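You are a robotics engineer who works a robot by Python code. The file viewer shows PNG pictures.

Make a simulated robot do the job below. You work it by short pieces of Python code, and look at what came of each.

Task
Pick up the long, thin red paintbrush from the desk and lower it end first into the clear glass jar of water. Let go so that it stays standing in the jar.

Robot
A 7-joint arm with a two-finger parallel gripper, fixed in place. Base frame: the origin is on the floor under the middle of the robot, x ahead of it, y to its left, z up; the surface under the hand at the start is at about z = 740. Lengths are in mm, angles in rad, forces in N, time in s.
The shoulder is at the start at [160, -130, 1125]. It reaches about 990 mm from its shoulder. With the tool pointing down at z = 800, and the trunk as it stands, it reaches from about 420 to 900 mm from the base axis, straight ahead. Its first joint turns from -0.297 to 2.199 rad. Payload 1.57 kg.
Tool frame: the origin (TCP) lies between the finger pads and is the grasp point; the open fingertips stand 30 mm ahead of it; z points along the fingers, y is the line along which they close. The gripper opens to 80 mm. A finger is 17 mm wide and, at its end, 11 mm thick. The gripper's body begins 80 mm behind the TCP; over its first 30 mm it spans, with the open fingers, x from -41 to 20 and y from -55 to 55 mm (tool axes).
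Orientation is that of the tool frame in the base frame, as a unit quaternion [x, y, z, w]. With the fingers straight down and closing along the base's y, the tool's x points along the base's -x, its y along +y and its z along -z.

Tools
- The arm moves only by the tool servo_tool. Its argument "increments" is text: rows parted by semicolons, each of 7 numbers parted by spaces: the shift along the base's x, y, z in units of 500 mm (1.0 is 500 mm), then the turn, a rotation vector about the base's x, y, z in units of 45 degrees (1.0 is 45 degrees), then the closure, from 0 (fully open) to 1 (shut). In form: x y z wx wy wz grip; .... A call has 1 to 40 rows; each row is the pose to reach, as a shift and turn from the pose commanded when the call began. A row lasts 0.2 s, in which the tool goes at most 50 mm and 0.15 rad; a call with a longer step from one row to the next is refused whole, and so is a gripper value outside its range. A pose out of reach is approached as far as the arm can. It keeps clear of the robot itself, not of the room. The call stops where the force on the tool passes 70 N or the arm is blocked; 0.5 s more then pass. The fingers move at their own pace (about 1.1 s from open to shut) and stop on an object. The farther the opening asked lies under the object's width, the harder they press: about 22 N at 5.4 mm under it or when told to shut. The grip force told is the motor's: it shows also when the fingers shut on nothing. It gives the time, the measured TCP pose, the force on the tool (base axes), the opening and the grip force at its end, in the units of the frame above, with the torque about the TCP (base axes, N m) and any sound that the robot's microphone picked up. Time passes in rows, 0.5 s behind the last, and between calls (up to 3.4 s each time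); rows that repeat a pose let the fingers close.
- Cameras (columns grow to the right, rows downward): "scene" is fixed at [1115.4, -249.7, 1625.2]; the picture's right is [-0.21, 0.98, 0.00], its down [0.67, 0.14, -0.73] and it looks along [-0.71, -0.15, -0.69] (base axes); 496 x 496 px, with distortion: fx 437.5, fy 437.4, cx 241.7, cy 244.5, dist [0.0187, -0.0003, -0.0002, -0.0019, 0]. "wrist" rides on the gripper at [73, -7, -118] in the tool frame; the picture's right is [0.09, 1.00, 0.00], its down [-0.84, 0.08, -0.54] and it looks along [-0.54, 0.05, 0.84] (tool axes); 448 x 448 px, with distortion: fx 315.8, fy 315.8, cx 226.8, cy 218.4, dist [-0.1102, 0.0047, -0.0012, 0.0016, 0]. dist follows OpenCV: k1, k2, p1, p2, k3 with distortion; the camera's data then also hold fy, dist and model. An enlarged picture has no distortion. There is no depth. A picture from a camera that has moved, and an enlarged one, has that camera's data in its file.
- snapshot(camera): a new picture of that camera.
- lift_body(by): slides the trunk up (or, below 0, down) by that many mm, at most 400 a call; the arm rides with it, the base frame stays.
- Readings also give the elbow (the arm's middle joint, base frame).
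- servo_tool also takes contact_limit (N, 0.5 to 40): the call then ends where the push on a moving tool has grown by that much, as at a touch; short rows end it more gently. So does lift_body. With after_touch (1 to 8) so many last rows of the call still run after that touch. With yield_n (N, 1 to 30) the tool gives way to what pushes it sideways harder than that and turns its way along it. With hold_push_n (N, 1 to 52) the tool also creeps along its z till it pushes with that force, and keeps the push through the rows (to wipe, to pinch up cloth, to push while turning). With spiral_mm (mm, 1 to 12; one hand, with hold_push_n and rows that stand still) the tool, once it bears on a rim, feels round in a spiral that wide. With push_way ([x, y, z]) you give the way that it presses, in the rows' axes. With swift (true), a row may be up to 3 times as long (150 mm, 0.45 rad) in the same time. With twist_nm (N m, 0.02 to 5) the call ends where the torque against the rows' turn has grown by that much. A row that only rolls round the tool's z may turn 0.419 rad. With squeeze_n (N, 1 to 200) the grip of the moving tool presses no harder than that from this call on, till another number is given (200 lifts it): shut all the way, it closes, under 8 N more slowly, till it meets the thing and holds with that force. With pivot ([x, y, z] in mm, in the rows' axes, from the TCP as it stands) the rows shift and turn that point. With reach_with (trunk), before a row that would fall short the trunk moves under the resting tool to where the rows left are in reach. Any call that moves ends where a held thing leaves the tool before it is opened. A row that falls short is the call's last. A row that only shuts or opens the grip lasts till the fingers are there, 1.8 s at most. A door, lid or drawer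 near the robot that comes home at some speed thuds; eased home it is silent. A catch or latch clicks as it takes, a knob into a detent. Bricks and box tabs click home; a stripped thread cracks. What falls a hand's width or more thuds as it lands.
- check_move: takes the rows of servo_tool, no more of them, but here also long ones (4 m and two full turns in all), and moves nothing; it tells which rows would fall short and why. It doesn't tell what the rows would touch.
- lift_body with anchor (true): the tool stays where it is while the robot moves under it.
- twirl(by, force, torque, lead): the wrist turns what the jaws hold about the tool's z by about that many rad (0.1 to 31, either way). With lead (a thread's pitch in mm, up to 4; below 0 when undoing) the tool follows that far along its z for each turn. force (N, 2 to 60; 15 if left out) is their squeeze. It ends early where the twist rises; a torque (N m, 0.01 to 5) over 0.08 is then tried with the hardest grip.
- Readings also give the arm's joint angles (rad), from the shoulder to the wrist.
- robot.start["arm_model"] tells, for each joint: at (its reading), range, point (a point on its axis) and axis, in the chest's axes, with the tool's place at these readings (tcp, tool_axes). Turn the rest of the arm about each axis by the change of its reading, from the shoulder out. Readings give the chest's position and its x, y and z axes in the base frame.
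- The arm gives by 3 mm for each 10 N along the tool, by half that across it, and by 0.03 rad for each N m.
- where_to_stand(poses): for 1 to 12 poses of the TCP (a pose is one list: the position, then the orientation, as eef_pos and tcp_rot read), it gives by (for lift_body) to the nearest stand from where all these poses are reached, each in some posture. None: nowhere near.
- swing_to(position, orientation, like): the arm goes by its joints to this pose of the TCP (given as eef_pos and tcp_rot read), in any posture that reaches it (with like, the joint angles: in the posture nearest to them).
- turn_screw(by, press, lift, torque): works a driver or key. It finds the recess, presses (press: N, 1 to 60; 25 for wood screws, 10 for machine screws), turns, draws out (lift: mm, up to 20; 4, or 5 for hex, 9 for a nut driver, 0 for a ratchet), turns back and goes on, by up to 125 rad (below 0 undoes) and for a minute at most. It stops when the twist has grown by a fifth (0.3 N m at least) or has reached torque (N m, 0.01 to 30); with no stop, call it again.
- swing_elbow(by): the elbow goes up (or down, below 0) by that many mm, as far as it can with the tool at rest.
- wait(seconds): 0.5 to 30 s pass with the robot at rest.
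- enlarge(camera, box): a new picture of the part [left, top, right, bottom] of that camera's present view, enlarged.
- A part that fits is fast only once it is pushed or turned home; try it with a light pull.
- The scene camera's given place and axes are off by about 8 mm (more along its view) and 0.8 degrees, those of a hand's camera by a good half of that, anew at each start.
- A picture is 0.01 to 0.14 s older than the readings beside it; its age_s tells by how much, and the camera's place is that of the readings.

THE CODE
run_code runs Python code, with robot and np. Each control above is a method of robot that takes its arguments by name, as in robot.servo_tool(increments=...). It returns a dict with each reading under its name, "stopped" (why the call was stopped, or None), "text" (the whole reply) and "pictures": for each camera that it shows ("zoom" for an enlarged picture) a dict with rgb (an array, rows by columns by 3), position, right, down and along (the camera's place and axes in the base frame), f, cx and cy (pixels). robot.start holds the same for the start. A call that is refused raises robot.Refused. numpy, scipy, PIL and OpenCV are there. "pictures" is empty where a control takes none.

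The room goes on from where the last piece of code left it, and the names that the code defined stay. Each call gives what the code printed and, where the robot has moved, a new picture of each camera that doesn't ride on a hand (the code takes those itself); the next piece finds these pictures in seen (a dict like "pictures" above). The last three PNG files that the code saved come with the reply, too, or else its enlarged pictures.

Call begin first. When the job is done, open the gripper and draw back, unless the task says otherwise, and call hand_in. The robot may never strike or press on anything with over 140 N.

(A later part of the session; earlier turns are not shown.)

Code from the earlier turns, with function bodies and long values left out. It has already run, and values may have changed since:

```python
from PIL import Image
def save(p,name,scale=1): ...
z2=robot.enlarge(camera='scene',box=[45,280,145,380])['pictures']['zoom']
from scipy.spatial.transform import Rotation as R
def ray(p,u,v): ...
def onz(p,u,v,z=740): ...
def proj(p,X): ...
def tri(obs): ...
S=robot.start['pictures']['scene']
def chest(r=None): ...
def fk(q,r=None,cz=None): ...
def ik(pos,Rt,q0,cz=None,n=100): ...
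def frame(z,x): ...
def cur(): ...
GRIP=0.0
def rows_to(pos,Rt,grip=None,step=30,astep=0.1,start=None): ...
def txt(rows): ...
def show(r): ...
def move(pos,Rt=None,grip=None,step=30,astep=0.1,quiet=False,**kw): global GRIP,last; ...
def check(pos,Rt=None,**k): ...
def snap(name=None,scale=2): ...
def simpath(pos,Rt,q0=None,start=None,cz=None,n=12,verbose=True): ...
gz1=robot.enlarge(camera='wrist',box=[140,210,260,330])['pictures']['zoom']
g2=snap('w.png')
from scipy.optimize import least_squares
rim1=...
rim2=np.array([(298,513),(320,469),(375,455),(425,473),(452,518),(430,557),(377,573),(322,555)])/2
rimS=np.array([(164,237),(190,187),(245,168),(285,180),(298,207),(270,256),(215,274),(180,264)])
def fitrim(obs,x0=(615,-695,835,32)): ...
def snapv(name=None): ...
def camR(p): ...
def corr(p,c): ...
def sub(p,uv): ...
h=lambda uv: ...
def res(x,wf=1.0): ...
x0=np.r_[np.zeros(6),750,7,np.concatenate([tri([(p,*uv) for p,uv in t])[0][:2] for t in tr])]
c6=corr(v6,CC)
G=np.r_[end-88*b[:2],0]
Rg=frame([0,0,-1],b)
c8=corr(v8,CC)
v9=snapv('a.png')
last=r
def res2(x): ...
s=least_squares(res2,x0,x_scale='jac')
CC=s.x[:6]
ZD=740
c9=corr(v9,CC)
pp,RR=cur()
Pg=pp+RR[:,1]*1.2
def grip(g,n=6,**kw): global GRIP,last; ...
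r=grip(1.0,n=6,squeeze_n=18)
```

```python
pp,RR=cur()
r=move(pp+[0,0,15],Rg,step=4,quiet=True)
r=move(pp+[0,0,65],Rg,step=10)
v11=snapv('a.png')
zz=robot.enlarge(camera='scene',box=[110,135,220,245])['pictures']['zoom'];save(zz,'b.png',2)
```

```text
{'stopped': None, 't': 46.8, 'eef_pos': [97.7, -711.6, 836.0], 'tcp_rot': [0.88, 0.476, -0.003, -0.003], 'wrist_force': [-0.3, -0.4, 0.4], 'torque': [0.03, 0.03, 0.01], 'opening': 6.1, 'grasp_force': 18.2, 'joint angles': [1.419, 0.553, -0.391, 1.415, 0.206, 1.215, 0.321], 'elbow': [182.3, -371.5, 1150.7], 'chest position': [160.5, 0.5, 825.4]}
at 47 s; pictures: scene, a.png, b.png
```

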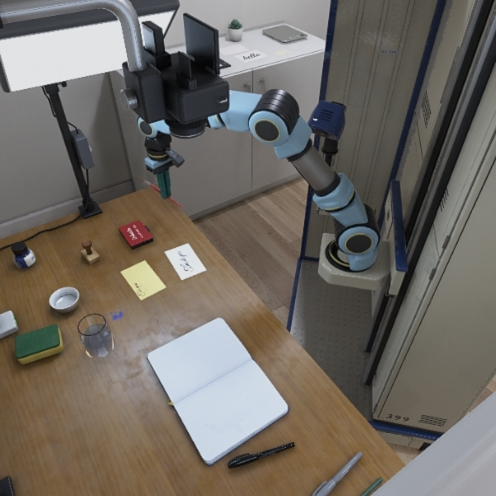

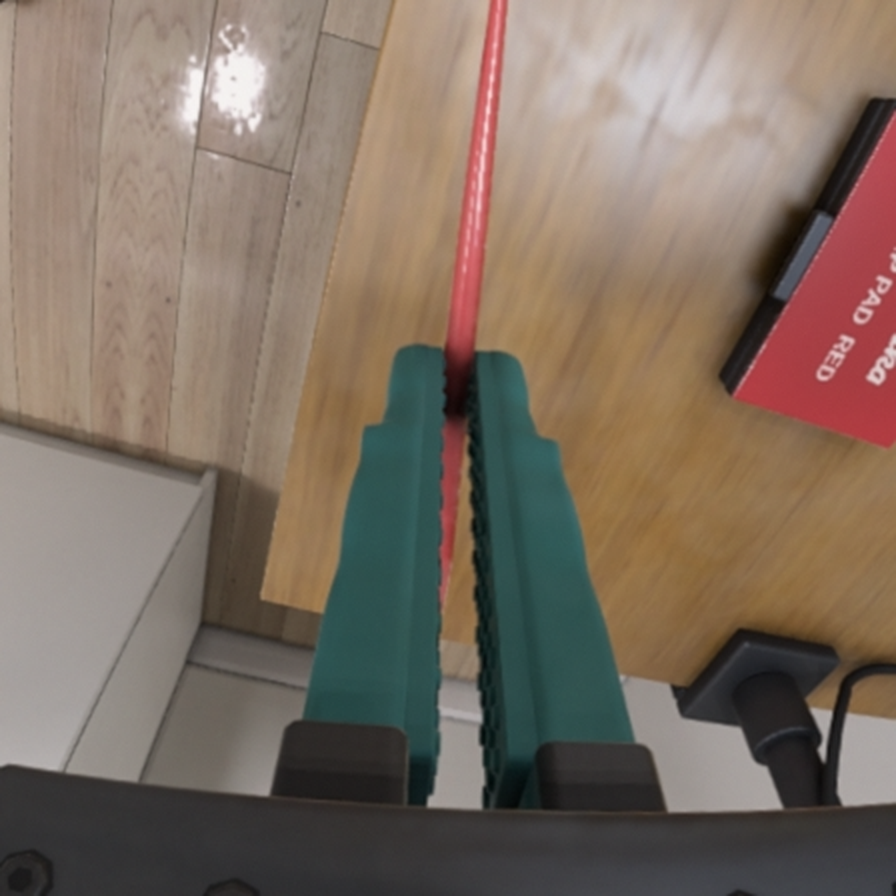

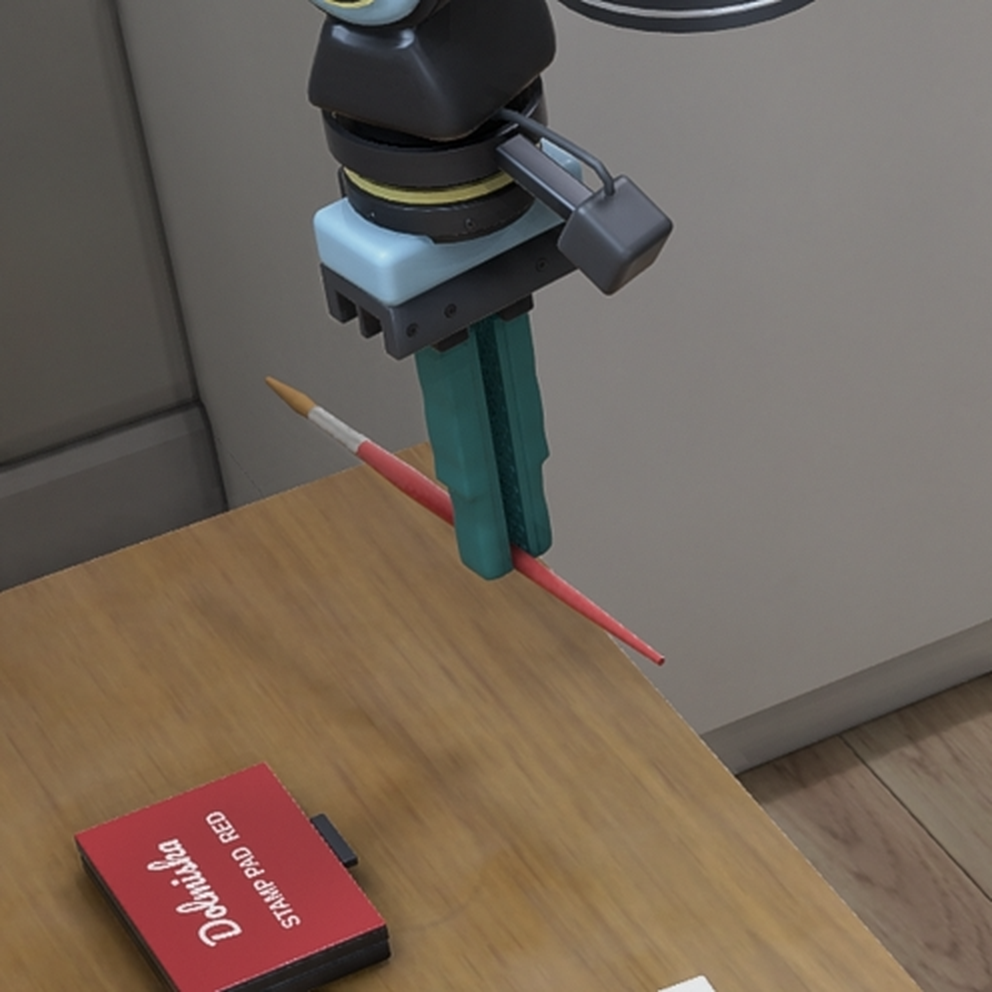

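```python
def Rtool(phi,pitch):
    # tool z at azimuth phi, pitched down by pitch (deg); tool x upward/forward
    a=np.radians(phi);t=np.radians(pitch);d=np.array([np.cos(a),np.sin(a),0])
    return frame(d*np.cos(t)+np.array([0,0,-np.sin(t)]),d*np.sin(t)+np.array([0,0,np.cos(t)]))
TIP=np.array([-142.,0,25.])
GC=np.array([613.1,-703.8]);ZR=827
PHI=-10
W1=(np.array([340,-610,870.]),Rtool(15,90));W2=(np.array([500,-640,1000.]),Rtool(PHI,0))
q_=simpath(*W1);print()
q_=simpath(*W2,q0=q_,start=W1);print()
Rv=Rtool(PHI,0);W3=(np.r_[GC,ZR+30]-Rv@TIP,Rv)
q_=simpath(*W3,q0=q_,start=W2);print()
W4=(np.r_[GC,748]-Rv@TIP,Rv)
q_=simpath(*W4,q0=q_,start=W3);print()
dh=Rv[:,2];Rf=Rtool(PHI,30);W5=(np.r_[GC,748]-dh*24-Rf@TIP,Rf)
q_=simpath(*W5,q0=q_,start=W4)
r=move(*W1,step=22,astep=0.08)
```

```text
3 [1.27, 0.48, -0.43, 1.51, 0.2, 1.19, 0.6] 0.0 elbow [208.0, -344.0, 1166.0] wrist [160.0, -687.0, 1069.0]
6 [1.13, 0.42, -0.46, 1.58, 0.19, 1.18, 0.9] 0.0 elbow [229.0, -316.0, 1178.0] wrist [220.0, -661.0, 1078.0]
9 [0.98, 0.38, -0.48, 1.62, 0.18, 1.18, 1.2] 0.0 elbow [247.0, -292.0, 1186.0] wrist [280.0, -636.0, 1086.0]
12 [0.84, 0.36, -0.49, 1.63, 0.18, 1.2, 1.51] 0.0 elbow [263.0, -272.0, 1190.0] wrist [340.0, -610.0, 1095.0]

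3 [0.98, 0.32, -0.41, 1.63, 0.56, 1.19, 1.39] 0.0 elbow [237.0, -273.0, 1196.0] wrist [293.0, -617.0, 1110.0]
6 [1.1, 0.31, -0.34, 1.68, 0.97, 1.19, 1.25] 0.0 elbow [220.0, -276.0, 1198.0] wrist [260.0, -617.0, 1093.0]
9 [1.17, 0.32, -0.25, 1.78, 1.41, 1.21, 1.07] 0.0 elbow [213.0, -284.0, 1196.0] wrist [253.0, -611.0, 1053.0]
12 [1.2, 0.37, -0.15, 1.87, 1.87, 1.29, 0.88] 0.0 elbow [219.0, -300.0, 1188.0] wrist [278.0, -601.0, 1000.0]

3 [1.18, 0.41, -0.14, 1.8, 1.88, 1.25, 0.9] 0.0 elbow [229.0, -313.0, 1180.0] wrist [301.0, -616.0, 1000.0]
6 [1.16, 0.45, -0.13, 1.73, 1.9, 1.22, 0.92] 0.0 elbow [240.0, -326.0, 1171.0] wrist [323.0, -631.0, 1000.0]
9 [1.14, 0.5, -0.12, 1.65, 1.9, 1.19, 0.94] 0.0 elbow [250.0, -338.0, 1160.0] wrist [345.0, -645.0, 999.0]
12 [1.12, 0.55, -0.11, 1.56, 1.91, 1.15, 0.97] 0.0 elbow [262.0, -351.0, 1149.0] wrist [367.0, -660.0, 999.0]

3 [1.12, 0.58, -0.11, 1.59, 1.93, 1.17, 0.91] 0.0 elbow [265.0, -360.0, 1141.0] wrist [367.0, -660.0, 972.0]
6 [1.13, 0.61, -0.1, 1.62, 1.96, 1.19, 0.85] 0.0 elbow [269.0, -370.0, 1132.0] wrist [367.0, -660.0, 945.0]
9 [1.13, 0.65, -0.1, 1.64, 1.98, 1.21, 0.79] 0.0 elbow [274.0, -381.0, 1122.0] wrist [367.0, -660.0, 917.0]
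12 [1.13, 0.69, -0.09, 1.65, 2.0, 1.23, 0.74] 0.0 elbow [278.0, -391.0, 1111.0] wrist [367.0, -660.0, 890.0]

3 [1.09, 0.67, -0.13, 1.61, 1.9, 1.11, 0.85] 0.0 elbow [285.0, -380.0, 1118.0] wrist [381.0, -663.0, 918.0]
6 [1.04, 0.66, -0.17, 1.55, 1.77, 1.01, 1.0] 0.0 elbow [294.0, -371.0, 1122.0] wrist [399.0, -666.0, 945.0]
9 [0.98, 0.66, -0.21, 1.47, 1.6, 0.94, 1.17] 0.0 elbow [306.0, -364.0, 1121.0] wrist [421.0, -670.0, 971.0]
12 [0.92, 0.67, -0.27, 1.37, 1.42, 0.91, 1.38] 0.0 elbow [322.0, -360.0, 1117.0] wrist [446.0, -674.0, 996.0]
{'stopped': None, 't': 49.9, 'eef_pos': [340.7, -608.2, 870.6], 'tcp_rot': [0.991, 0.13, 0.0, 0.0], 'wrist_force': [0.8, 0.9, -0.2], 'torque': [-0.03, -0.02, 0.02], 'opening': 6.1, 'grasp_force': 18.3, 'joint angles': [0.834, 0.356, -0.49, 1.635, 0.178, 1.196, 1.517], 'elbow': [263.4, -270.4, 1188.6], 'chest position': [160.6, 0.7, 825.4]}
at 50 s; pictures: scene
```

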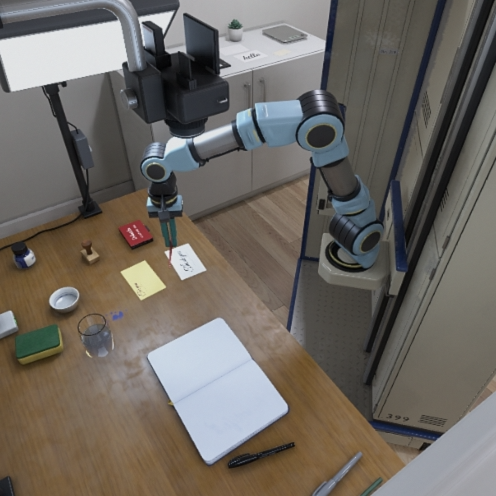

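```python
r=move(*W2,step=15,astep=0.06)
v12=snapv('a.png')
zs=robot.enlarge(camera='scene',box=[50,190,210,370])['pictures']['zoom'];save(zs,'b.png',2)
pp,RR=cur();print('tip predicted',pp+RR@TIP,proj(zs,pp+RR@TIP)*2,proj(zs,pp+RR@np.array([86,0,28]))*2,zs['rgb'].shape)
```

```text
{'stopped': None, 't': 55.7, 'eef_pos': [499.6, -641.0, 999.5], 'tcp_rot': [0.704, -0.064, 0.704, 0.063], 'wrist_force': [1.3, 0.3, 0.5], 'torque': [0.01, 0.01, -0.01], 'opening': 6.1, 'grasp_force': 18.0, 'joint angles': [1.192, 0.363, -0.162, 1.874, 1.873, 1.288, 0.878], 'elbow': [223.5, -303.1, 1187.6], 'chest position': [160.5, 0.7, 825.4]}
tip predicted [ 524.2 -645.3  857.5] [477.5 549.3] [355.5 129.9] (496, 496, 3)
at 56 s; pictures: scene, a.png, b.png
```

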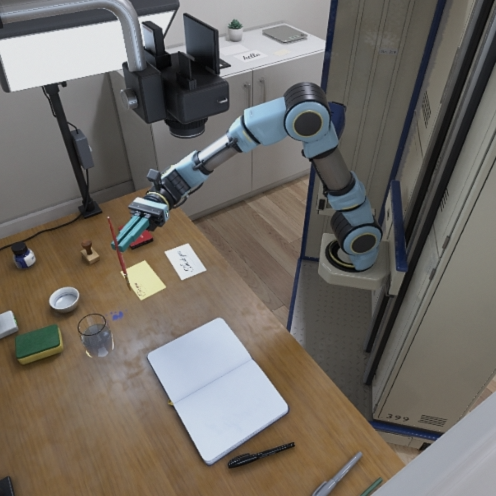

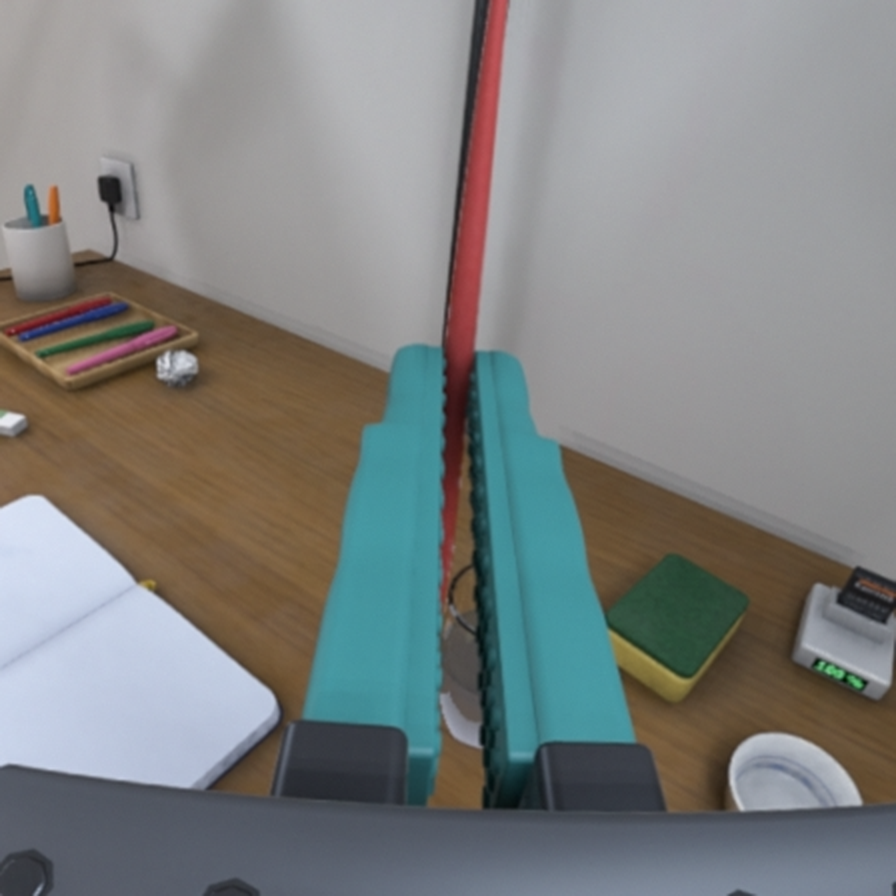

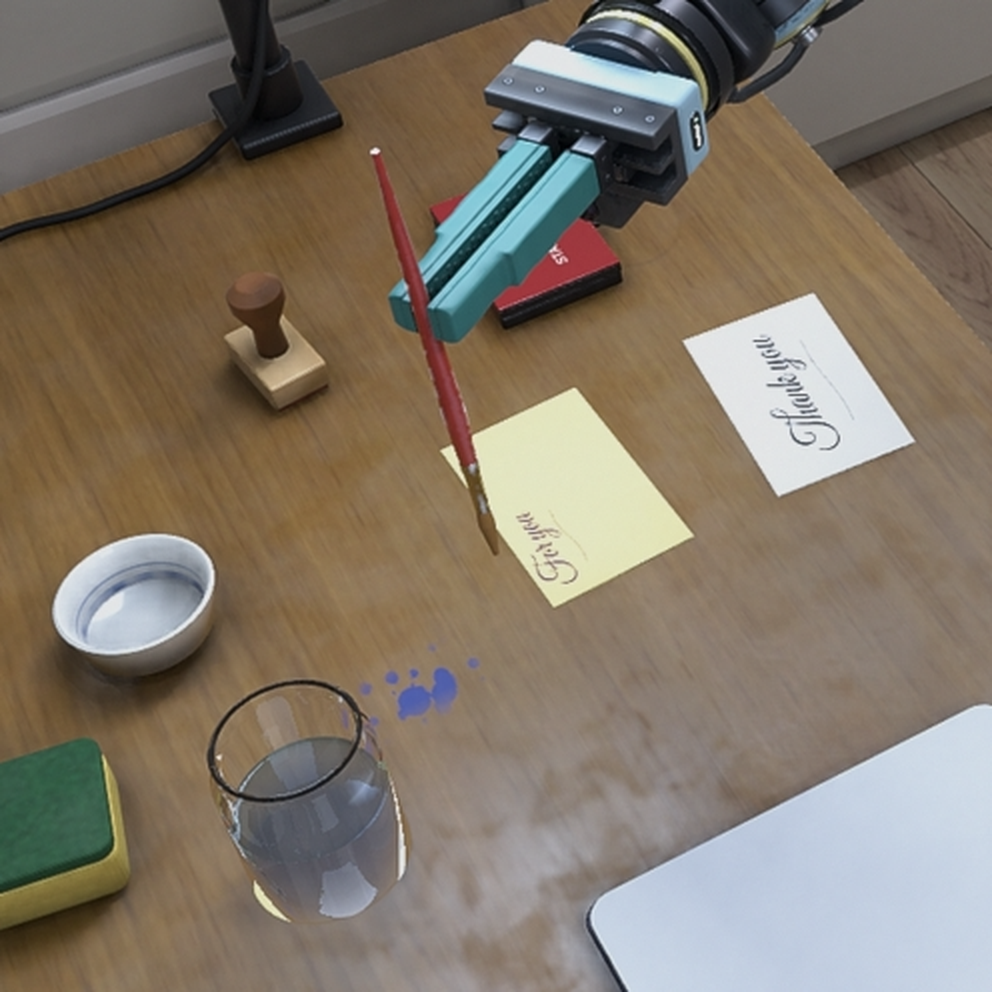

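```python
XY=s.x[8:].reshape(-1,2)
suv=[(555,606),(694,536),(575,388),(440,450),(779,495),(683,341),(814,293),(375,721),(474,663),(366,689),(391,678)]
rimZ=np.array([(211,760),(240,705),(300,682),(345,695),(361,725),(330,778),(265,799),(228,790)])/2-0.25
pp,RR=cur()
def res3(c):
    p=corr(zs,c);o=[]
    for X,uv in zip(XY,suv): o+=list(proj(p,np.r_[X,740.3])-h(uv))
    o+=list(c[:3]/10)+list(c[3:]/0.012)
    return np.array(o)
s3=least_squares(res3,np.zeros(6),x_scale='jac');CS=s3.x;print(np.round(CS,4).tolist(),np.sqrt(np.mean(s3.fun**2)))
zc=corr(zs,CS)
print('tip',proj(zc,pp+RR@TIP)*2,'end',proj(zc,pp+RR@np.array([86,0,28]))*2)
print('rim, scene only at 827',np.mean([onz(zc,u,v,827) for u,v in rimZ],0))
print(fitrim([(corr(gz1,CC),rim1),(corr(g2,CC),rim2),(zc,rimZ)]))
print(fitrim([(corr(gz1,CC),rim1),(corr(g2,CC),rim2),(corr(z2,CS),rimS)]))
r=move(*W3,step=15)
v13=snapv('a.png')
zs2=robot.enlarge(camera='scene',box=[30,220,170,370])['pictures']['zoom'];save(zs2,'b.png',2)
pp,RR=cur();print('tip predicted',pp+RR@TIP,proj(corr(zs2,CS),pp+RR@TIP)*2)
```

```text
[-0.7704, 4.0382, -7.1939, 0.0039, -0.0023, 0.0058] 0.3640343831523966
tip [490.9 550.8] end [369.3 133.8]
rim, scene only at 827 [ 613.  -703.6  827. ]
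(array([ 612.7, -703.5,  827.5,   29.4]), np.float64(0.5759956863067436))
(array([ 612.8, -703.6,  827.5,   29.4]), np.float64(0.5645711784448108))
{'stopped': None, 't': 57.7, 'eef_pos': [591.4, -696.7, 999.5], 'tcp_rot': [0.705, -0.063, 0.704, 0.062], 'wrist_force': [0.4, -0.2, 0.1], 'torque': [-0.02, 0.0, 0.03], 'opening': 6.1, 'grasp_force': 18.6, 'joint angles': [1.117, 0.541, -0.108, 1.573, 1.913, 1.141, 0.972], 'elbow': [262.2, -346.8, 1150.8], 'chest position': [160.6, 0.6, 825.4]}
tip predicted [ 615.8 -700.9  857.5] [421.8 643.5]
at 58 s; pictures: scene, a.png, b.png
```

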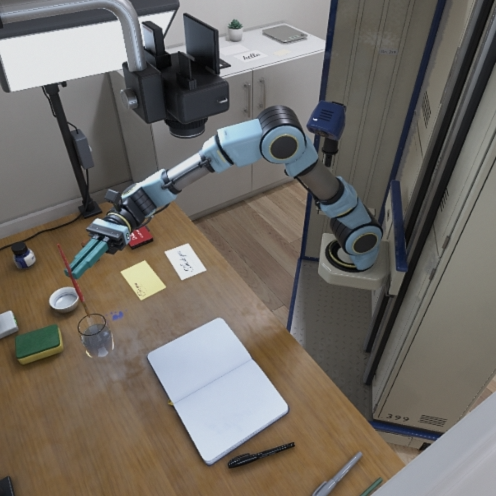

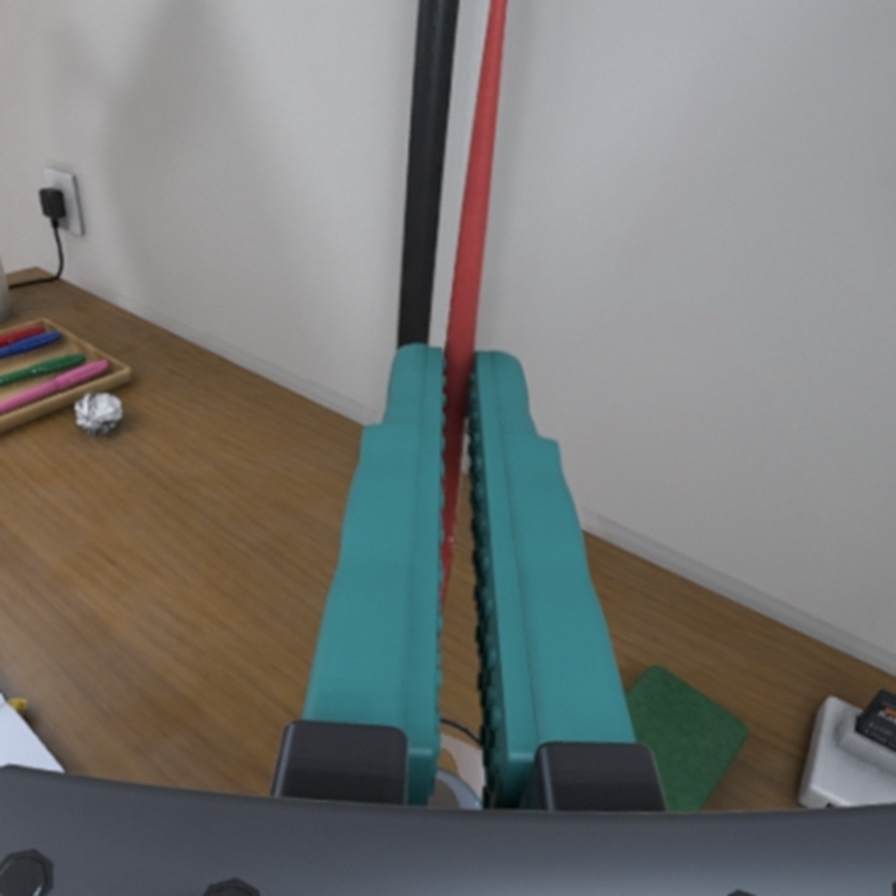

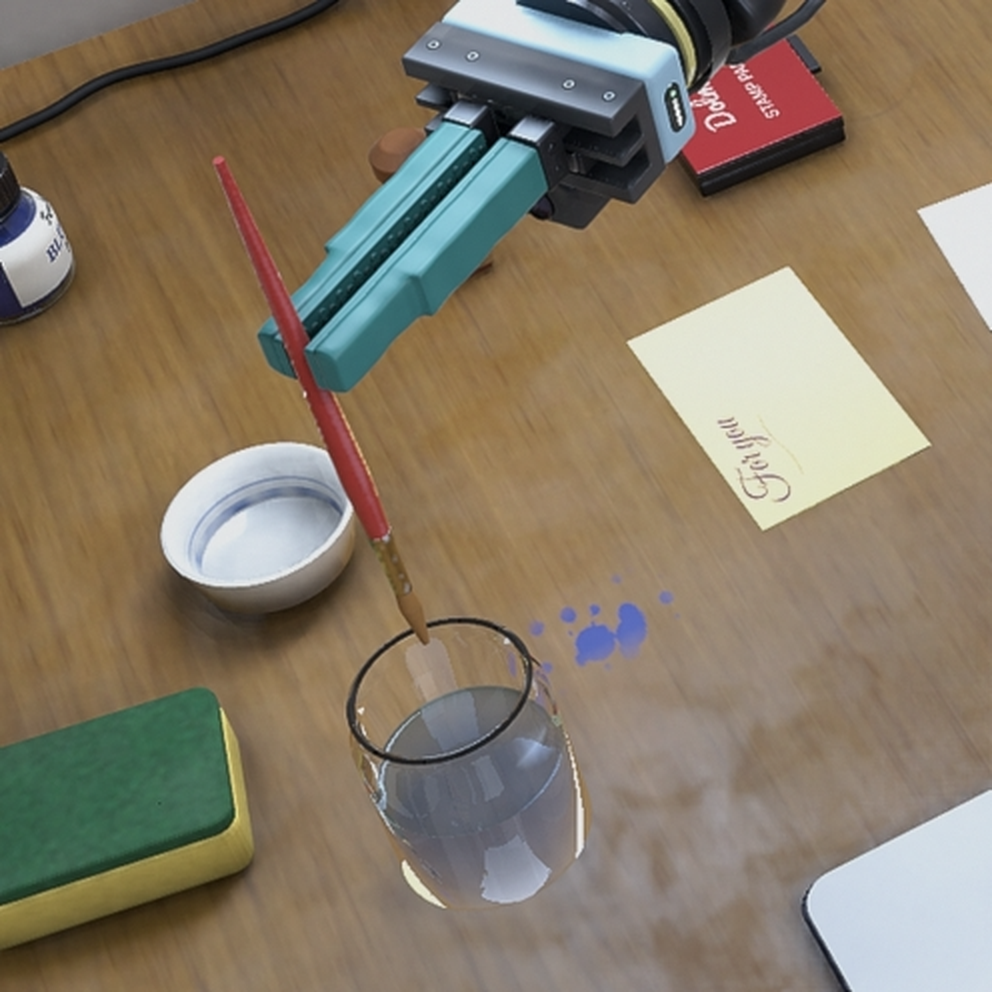

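```python
GC=np.array([612.8,-703.6])
r=move(np.r_[GC,768]-Rv@TIP,Rv,step=5,contact_limit=3)
pp,RR=cur();print('tip',pp+RR@TIP)
if not r['stopped']:
    r=move(np.r_[GC,740]-Rv@TIP,Rv,step=0.8,contact_limit=2)
pp,RR=cur();print('tip',pp+RR@TIP)
v14=snapv('a.png')
zs2=robot.enlarge(camera='scene',box=[40,255,150,365])['pictures']['zoom'];save(zs2,'b.png',2)
print(proj(corr(zs2,CS),pp+RR@TIP)*2)
```

```text
{'stopped': None, 't': 61.9, 'eef_pos': [586.1, -700.6, 908.3], 'tcp_rot': [0.705, -0.061, 0.704, 0.06], 'wrist_force': [-0.9, -0.4, -1.2], 'torque': [0.0, 0.0, -0.01], 'opening': 6.1, 'grasp_force': 18.4, 'joint angles': [1.147, 0.663, -0.082, 1.642, 1.977, 1.216, 0.777], 'elbow': [271.3, -384.9, 1121.2], 'chest position': [160.6, 0.6, 825.3]}
tip [ 610.6 -704.6  766.3]
{'stopped': "stopped in row 33: the force on the tool changed by as much as was asked; the commanded pose now lies on the row's line, as far along as the tool got", 't': 69.0, 'eef_pos': [586.9, -698.8, 886.2], 'tcp_rot': [0.705, -0.061, 0.704, 0.06], 'wrist_force': [-0.4, 0.2, 1.1], 'torque': [-0.05, 0.03, -0.01], 'opening': 6.1, 'grasp_force': 18.0, 'joint angles': [1.133, 0.696, -0.096, 1.655, 2.002, 1.239, 0.737], 'elbow': [277.6, -394.2, 1107.4], 'chest position': [160.6, 0.6, 825.1]}
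tip [ 611.4 -702.8  744.2]
[546.2 813.2]
at 69 s; pictures: scene, a.png, b.png
```

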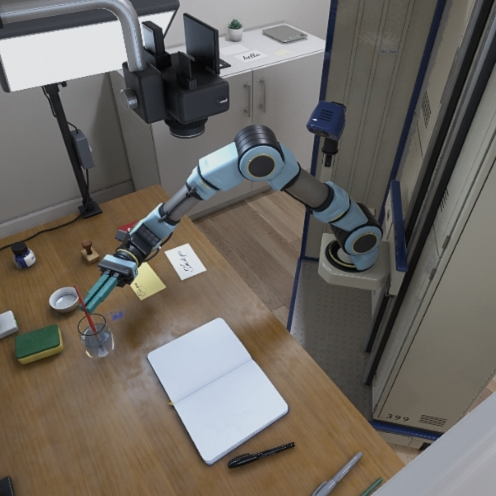

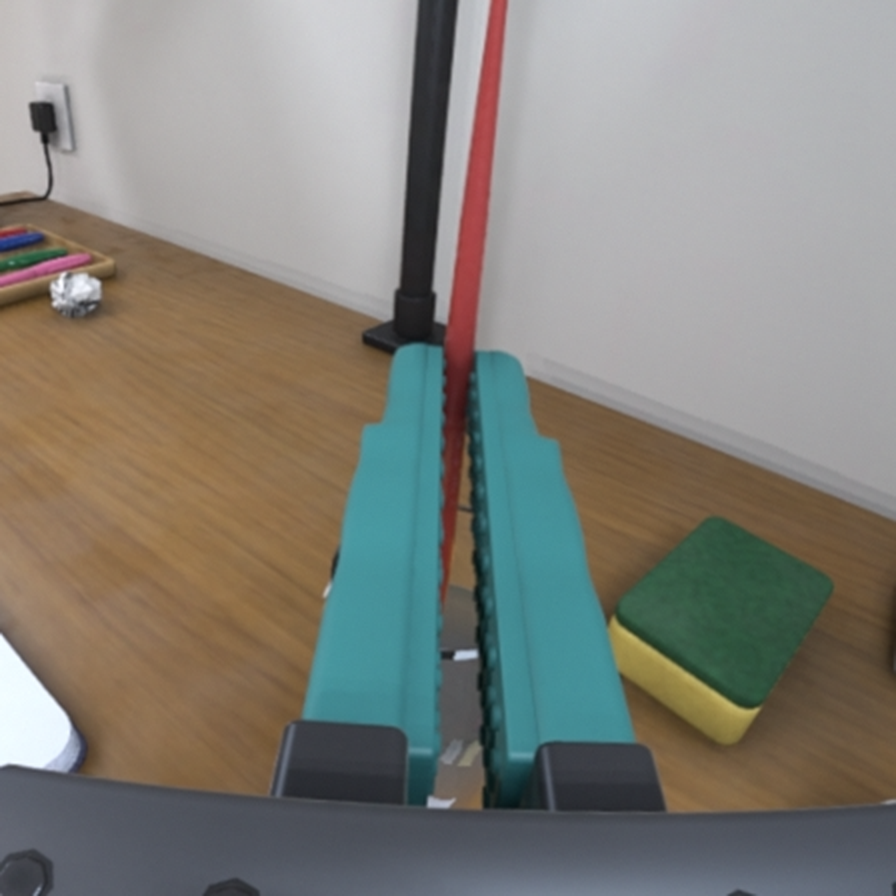

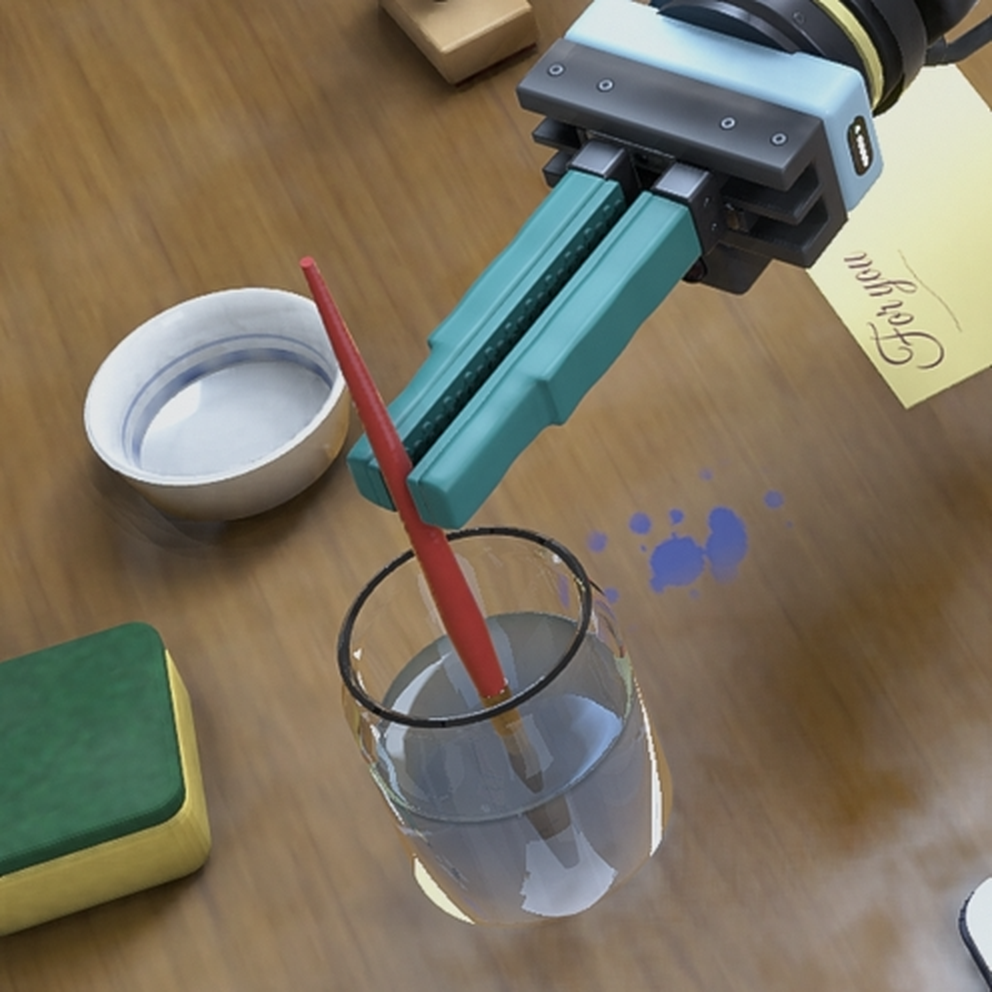

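```python
def move_tip(tp,Rt,n,**kw):
    global last
    p0,R0=cur();t0=p0+R0@TIP;wv=R.from_matrix(Rt@R0.T).as_rotvec();rows=[]
    for k in range(1,n+1):
        Rk=R.from_rotvec(wv*k/n).as_matrix()@R0
        pk=t0+(tp-t0)*k/n-Rk@TIP
        rows.append(np.r_[(pk-p0)/500,wv*k/n/(np.pi/4),GRIP])
    r=robot.servo_tool(increments=txt(rows+[rows[-1]]),**kw);last=r;show(r)
    p,Rr=cur();t=p+Rr@TIP;ax=Rr[:,0];at=t+ax*(827.5-t[2])/ax[2]
    lat=np.cross([0,0,1],dh)
    print('tip',t,'along/lat',round((t[:2]-GC)@dh[:2],1),round((t[:2]-GC)@lat[:2],1),'at rim',round((at[:2]-GC)@dh[:2],1),round((at[:2]-GC)@lat[:2],1))
    return r
r=move_tip(np.r_[GC,749],Rv,3)
r=move_tip(np.r_[GC,748.5]-dh*20,Rtool(PHI,25),25,contact_limit=2.5)
v15=snapv('a.png')
zs2=robot.enlarge(camera='scene',box=[40,265,150,375])['pictures']['zoom'];save(zs2,'b.png',2)
```

```text
{'stopped': None, 't': 69.8, 'eef_pos': [590.8, -700.2, 890.6], 'tcp_rot': [0.704, -0.061, 0.704, 0.066], 'wrist_force': [0.5, -0.3, -0.4], 'torque': [0.03, -0.01, 0.02], 'opening': 6.1, 'grasp_force': 18.2, 'joint angles': [1.129, 0.689, -0.096, 1.656, 2.011, 1.229, 0.731], 'elbow': [278.8, -391.3, 1113.9], 'chest position': [160.6, 0.6, 825.1]}
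tip [ 615.3 -705.7  748.6] along/lat 2.8 -1.6 at rim 2.8 -1.1
{'stopped': None, 't': 75.2, 'eef_pos': [629.4, -706.0, 887.5], 'tcp_rot': [0.838, -0.075, 0.539, 0.044], 'wrist_force': [0.2, 1.1, 0.2], 'torque': [0.01, 0.02, -0.01], 'opening': 6.1, 'grasp_force': 18.4, 'joint angles': [0.972, 0.653, -0.22, 1.442, 1.543, 0.93, 1.244], 'elbow': [309.9, -361.2, 1123.7], 'chest position': [160.6, 0.6, 825.1]}
tip [ 593.9 -698.8  747.9] along/lat -19.5 1.5 at rim 16.9 0.9
at 75 s; pictures: scene, a.png, b.png
```

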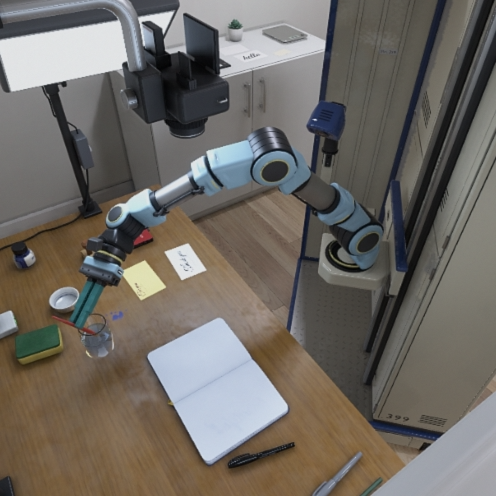

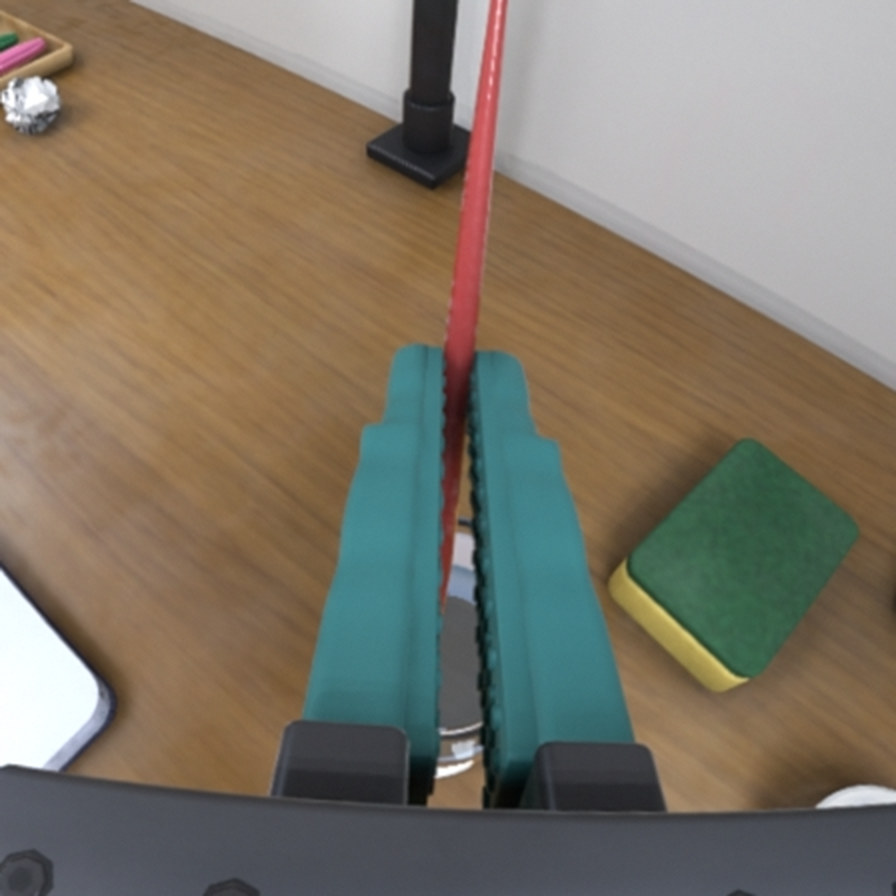

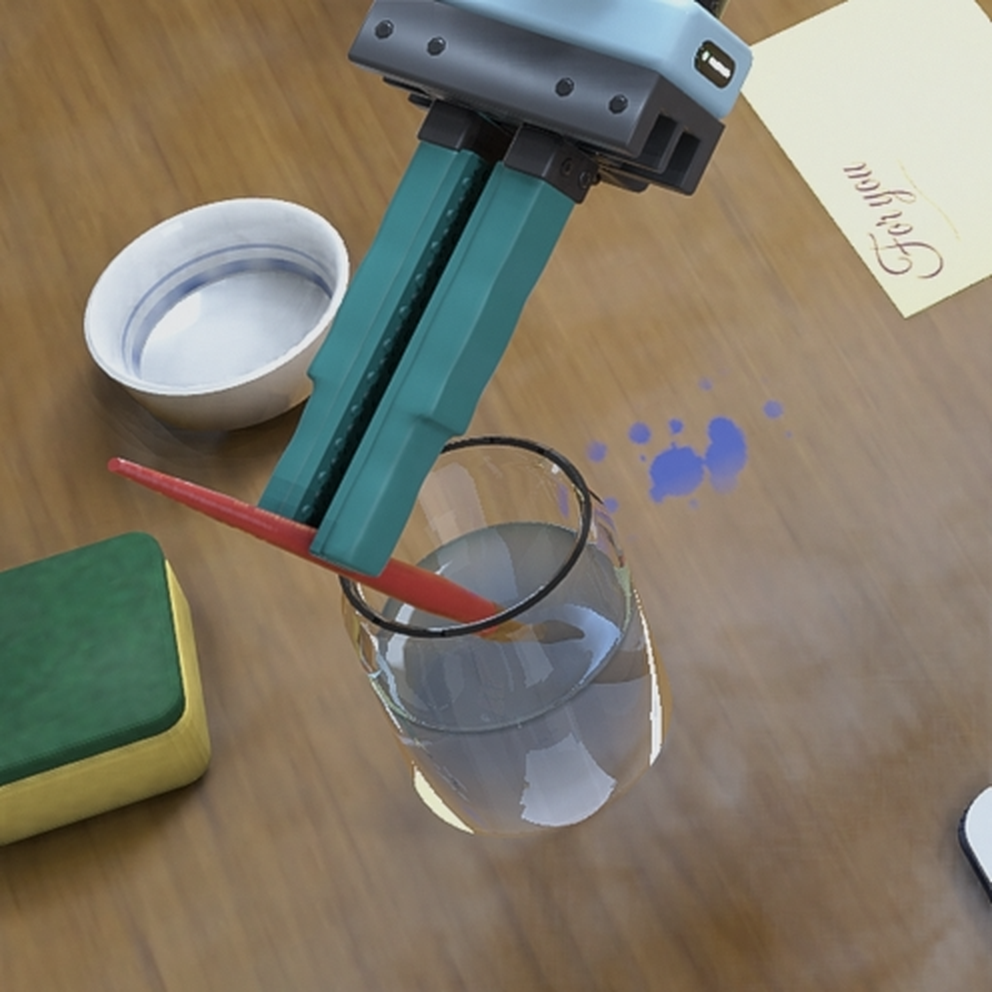

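```python
pp,RR=cur();zc2=corr(zs2,CS)
print('end',proj(zc2,pp+RR@np.array([85,0,28]))*2,'ferrule',proj(zc2,pp+RR@np.array([-82,0,25.5]))*2)
r=move_tip(np.r_[GC,745.6]-dh*21.5,Rtool(PHI,27.7),10,contact_limit=2)
zs2=robot.enlarge(camera='scene',box=[40,265,150,375])['pictures']['zoom'];save(zs2,'b.png',2)
```

```text
end [104.5 454.7] ferrule [478.3 614.8]
{'stopped': None, 't': 77.6, 'eef_pos': [633.2, -708.0, 883.0], 'tcp_rot': [0.852, -0.074, 0.516, 0.047], 'wrist_force': [0.3, -0.4, 0.1], 'torque': [0.0, -0.02, -0.04], 'opening': 6.1, 'grasp_force': 18.0, 'joint angles': [0.948, 0.665, -0.241, 1.403, 1.473, 0.913, 1.312], 'elbow': [316.4, -364.2, 1117.4], 'chest position': [160.7, 0.6, 825.1]}
tip [ 590.2 -700.9  745.6] along/lat -22.7 -1.3 at rim 20.1 -1.0
at 78 s; pictures: scene, b.png
```

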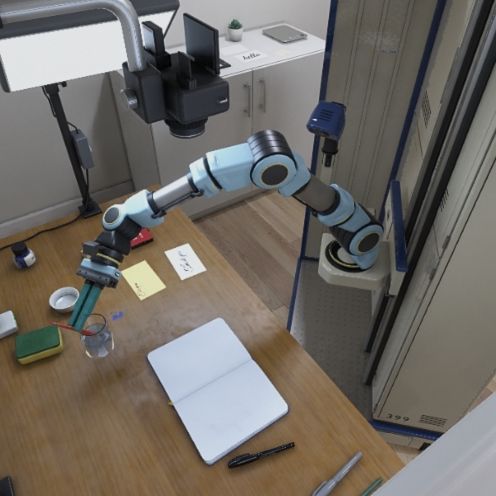

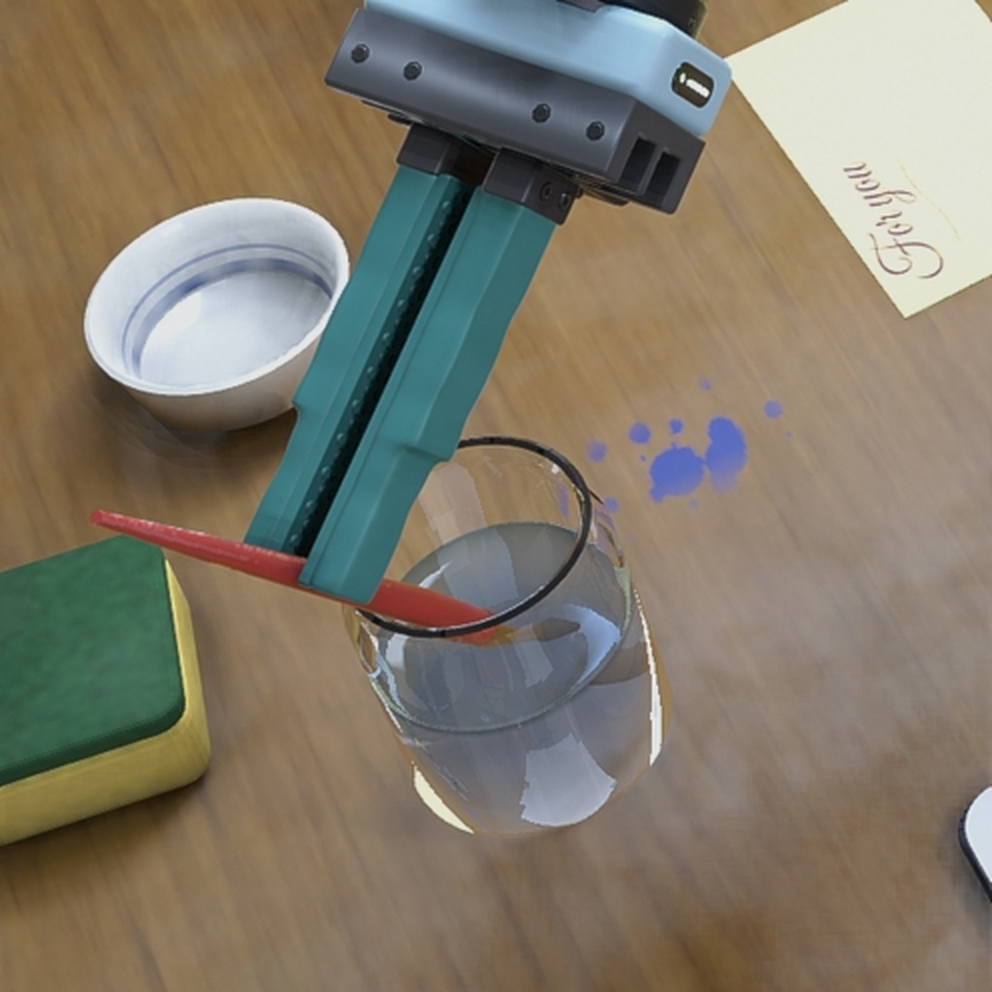

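```python
r=grip(0.8,n=5)
r=grip(0.4,n=5)
r=robot.wait(seconds=1.5);last=r;print(r['text'])
v16=snapv('a.png')
zs2=robot.enlarge(camera='scene',box=[40,265,150,375])['pictures']['zoom'];save(zs2,'b.png',2)
```

```text
{'stopped': None, 't': 79.6, 'eef_pos': [634.4, -708.9, 882.9], 'tcp_rot': [0.853, -0.074, 0.514, 0.047], 'wrist_force': [0.1, -0.6, 0.0], 'torque': [-0.02, 0.03, 0.01], 'opening': 16.2, 'grasp_force': 0.0, 'joint angles': [0.946, 0.665, -0.243, 1.403, 1.473, 0.911, 1.316], 'elbow': [313.6, -359.4, 1118.5], 'chest position': [160.6, 0.6, 825.1]}
{'stopped': None, 't': 82.4, 'eef_pos': [634.3, -709.2, 882.9], 'tcp_rot': [0.854, -0.074, 0.514, 0.044], 'wrist_force': [0.1, 0.0, 0.4], 'torque': [-0.02, 0.02, 0.02], 'opening': 48.0, 'grasp_force': 0.2, 'joint angles': [0.946, 0.667, -0.243, 1.4, 1.468, 0.913, 1.321], 'elbow': [316.9, -363.0, 1120.5], 'chest position': [160.6, 0.6, 825.1]}
t: 83.9
eef_pos: [634.3, -709.2, 882.9]
tcp_rot: [0.854, -0.075, 0.514, 0.045]
wrist_force: [-0.3, 0.3, 0.4]
mean force: [0.1, 0.0, 0.05]
torque: [0.01, 0.01, 0.01]
opening: 48.0
grasp_force: 0.1
joint angles: [0.946, 0.667, -0.243, 1.4, 1.468, 0.913, 1.321]
elbow: [316.9, -363.0, 1120.5]
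trunk travel left (down, up): [-401.0, 389.0]
chest position: [160.6, 0.6, 825.1]
chest axes: [[1.0, 0.0, -0.0004], [0.0, 1.0, 0.0005], [0.0004, -0.0005, 1.0]]
at 84 s; pictures: scene, a.png, b.png
```

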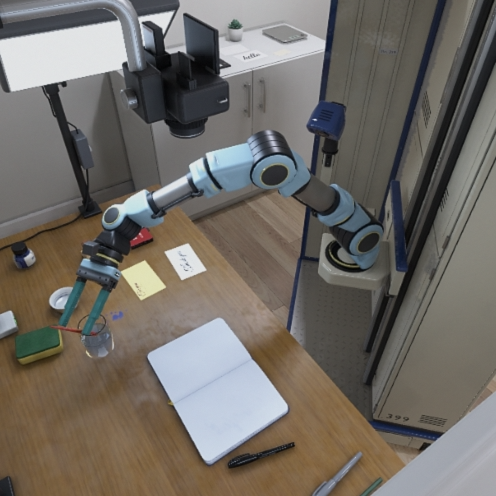

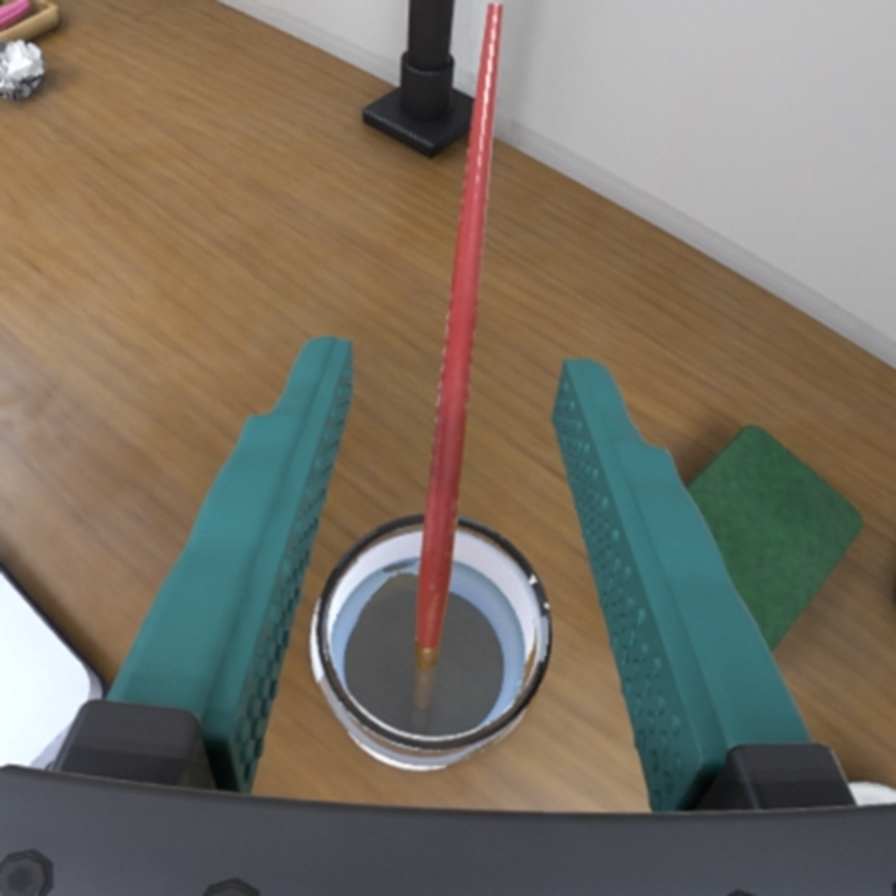

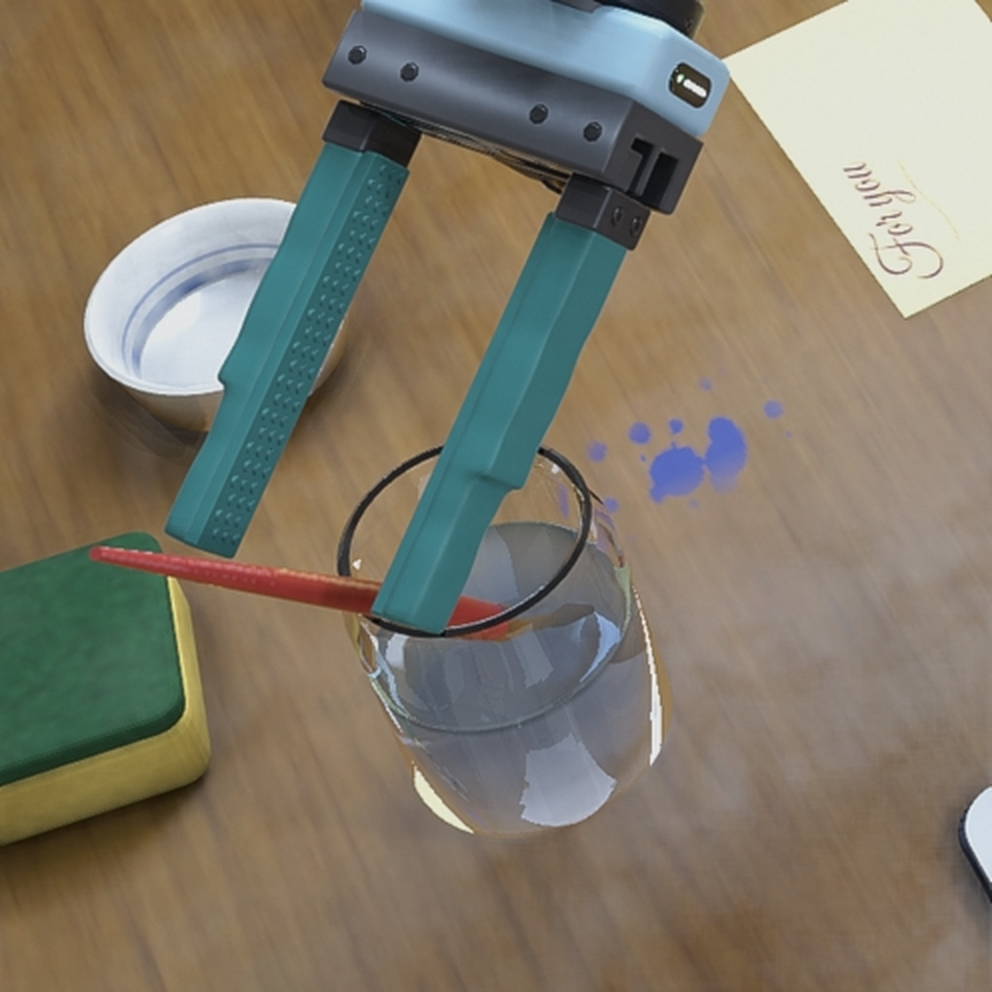

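```python
pp,RR=cur()
r=move(pp-RR[:,2]*60,RR,grip=0.0,step=8,quiet=True)
r=move([490,-620,960],Rtool(-25,25),step=15)
a1=snapv()
r=robot.wait(seconds=5);last=r;print(r['text'])
a2=snapv('a.png')
zs3=robot.enlarge(camera='scene',box=[40,265,150,375])['pictures']['zoom'];save(zs3,'b.png',2)
S2=robot.snapshot(camera='scene')['pictures']['scene']
Image.fromarray(np.hstack([S['rgb'],S2['rgb']]).astype(np.uint8)).resize((1488,744),Image.LANCZOS).save('c.png')
```

```text
{'stopped': None, 't': 88.0, 'eef_pos': [486.9, -619.5, 960.5], 'tcp_rot': [0.823, -0.181, 0.525, 0.118], 'wrist_force': [0.4, 1.1, 0.5], 'torque': [0.02, -0.01, 0.01], 'opening': 79.9, 'grasp_force': 0.0, 'joint angles': [0.977, 0.175, -0.283, 1.976, 1.585, 0.75, 1.18], 'elbow': [207.7, -223.7, 1217.0], 'chest position': [160.5, 0.8, 825.1]}
t: 93.0
eef_pos: [487.2, -619.7, 960.2]
tcp_rot: [0.824, -0.181, 0.524, 0.117]
wrist_force: [-0.3, 0.6, -0.3]
mean force: [0.01, 0.1, 0.09]
torque: [0.0, 0.0, 0.01]
opening: 79.9
grasp_force: 0.0
joint angles: [0.977, 0.175, -0.283, 1.974, 1.583, 0.75, 1.183]
elbow: [209.5, -226.7, 1216.0]
trunk travel left (down, up): [-401.0, 389.0]
chest position: [160.5, 0.8, 825.1]
chest axes: [[1.0, 0.0, -0.0003], [0.0, 1.0, 0.0002], [0.0003, -0.0002, 1.0]]
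at 93 s; pictures: scene, a.png, b.png, c.png
```

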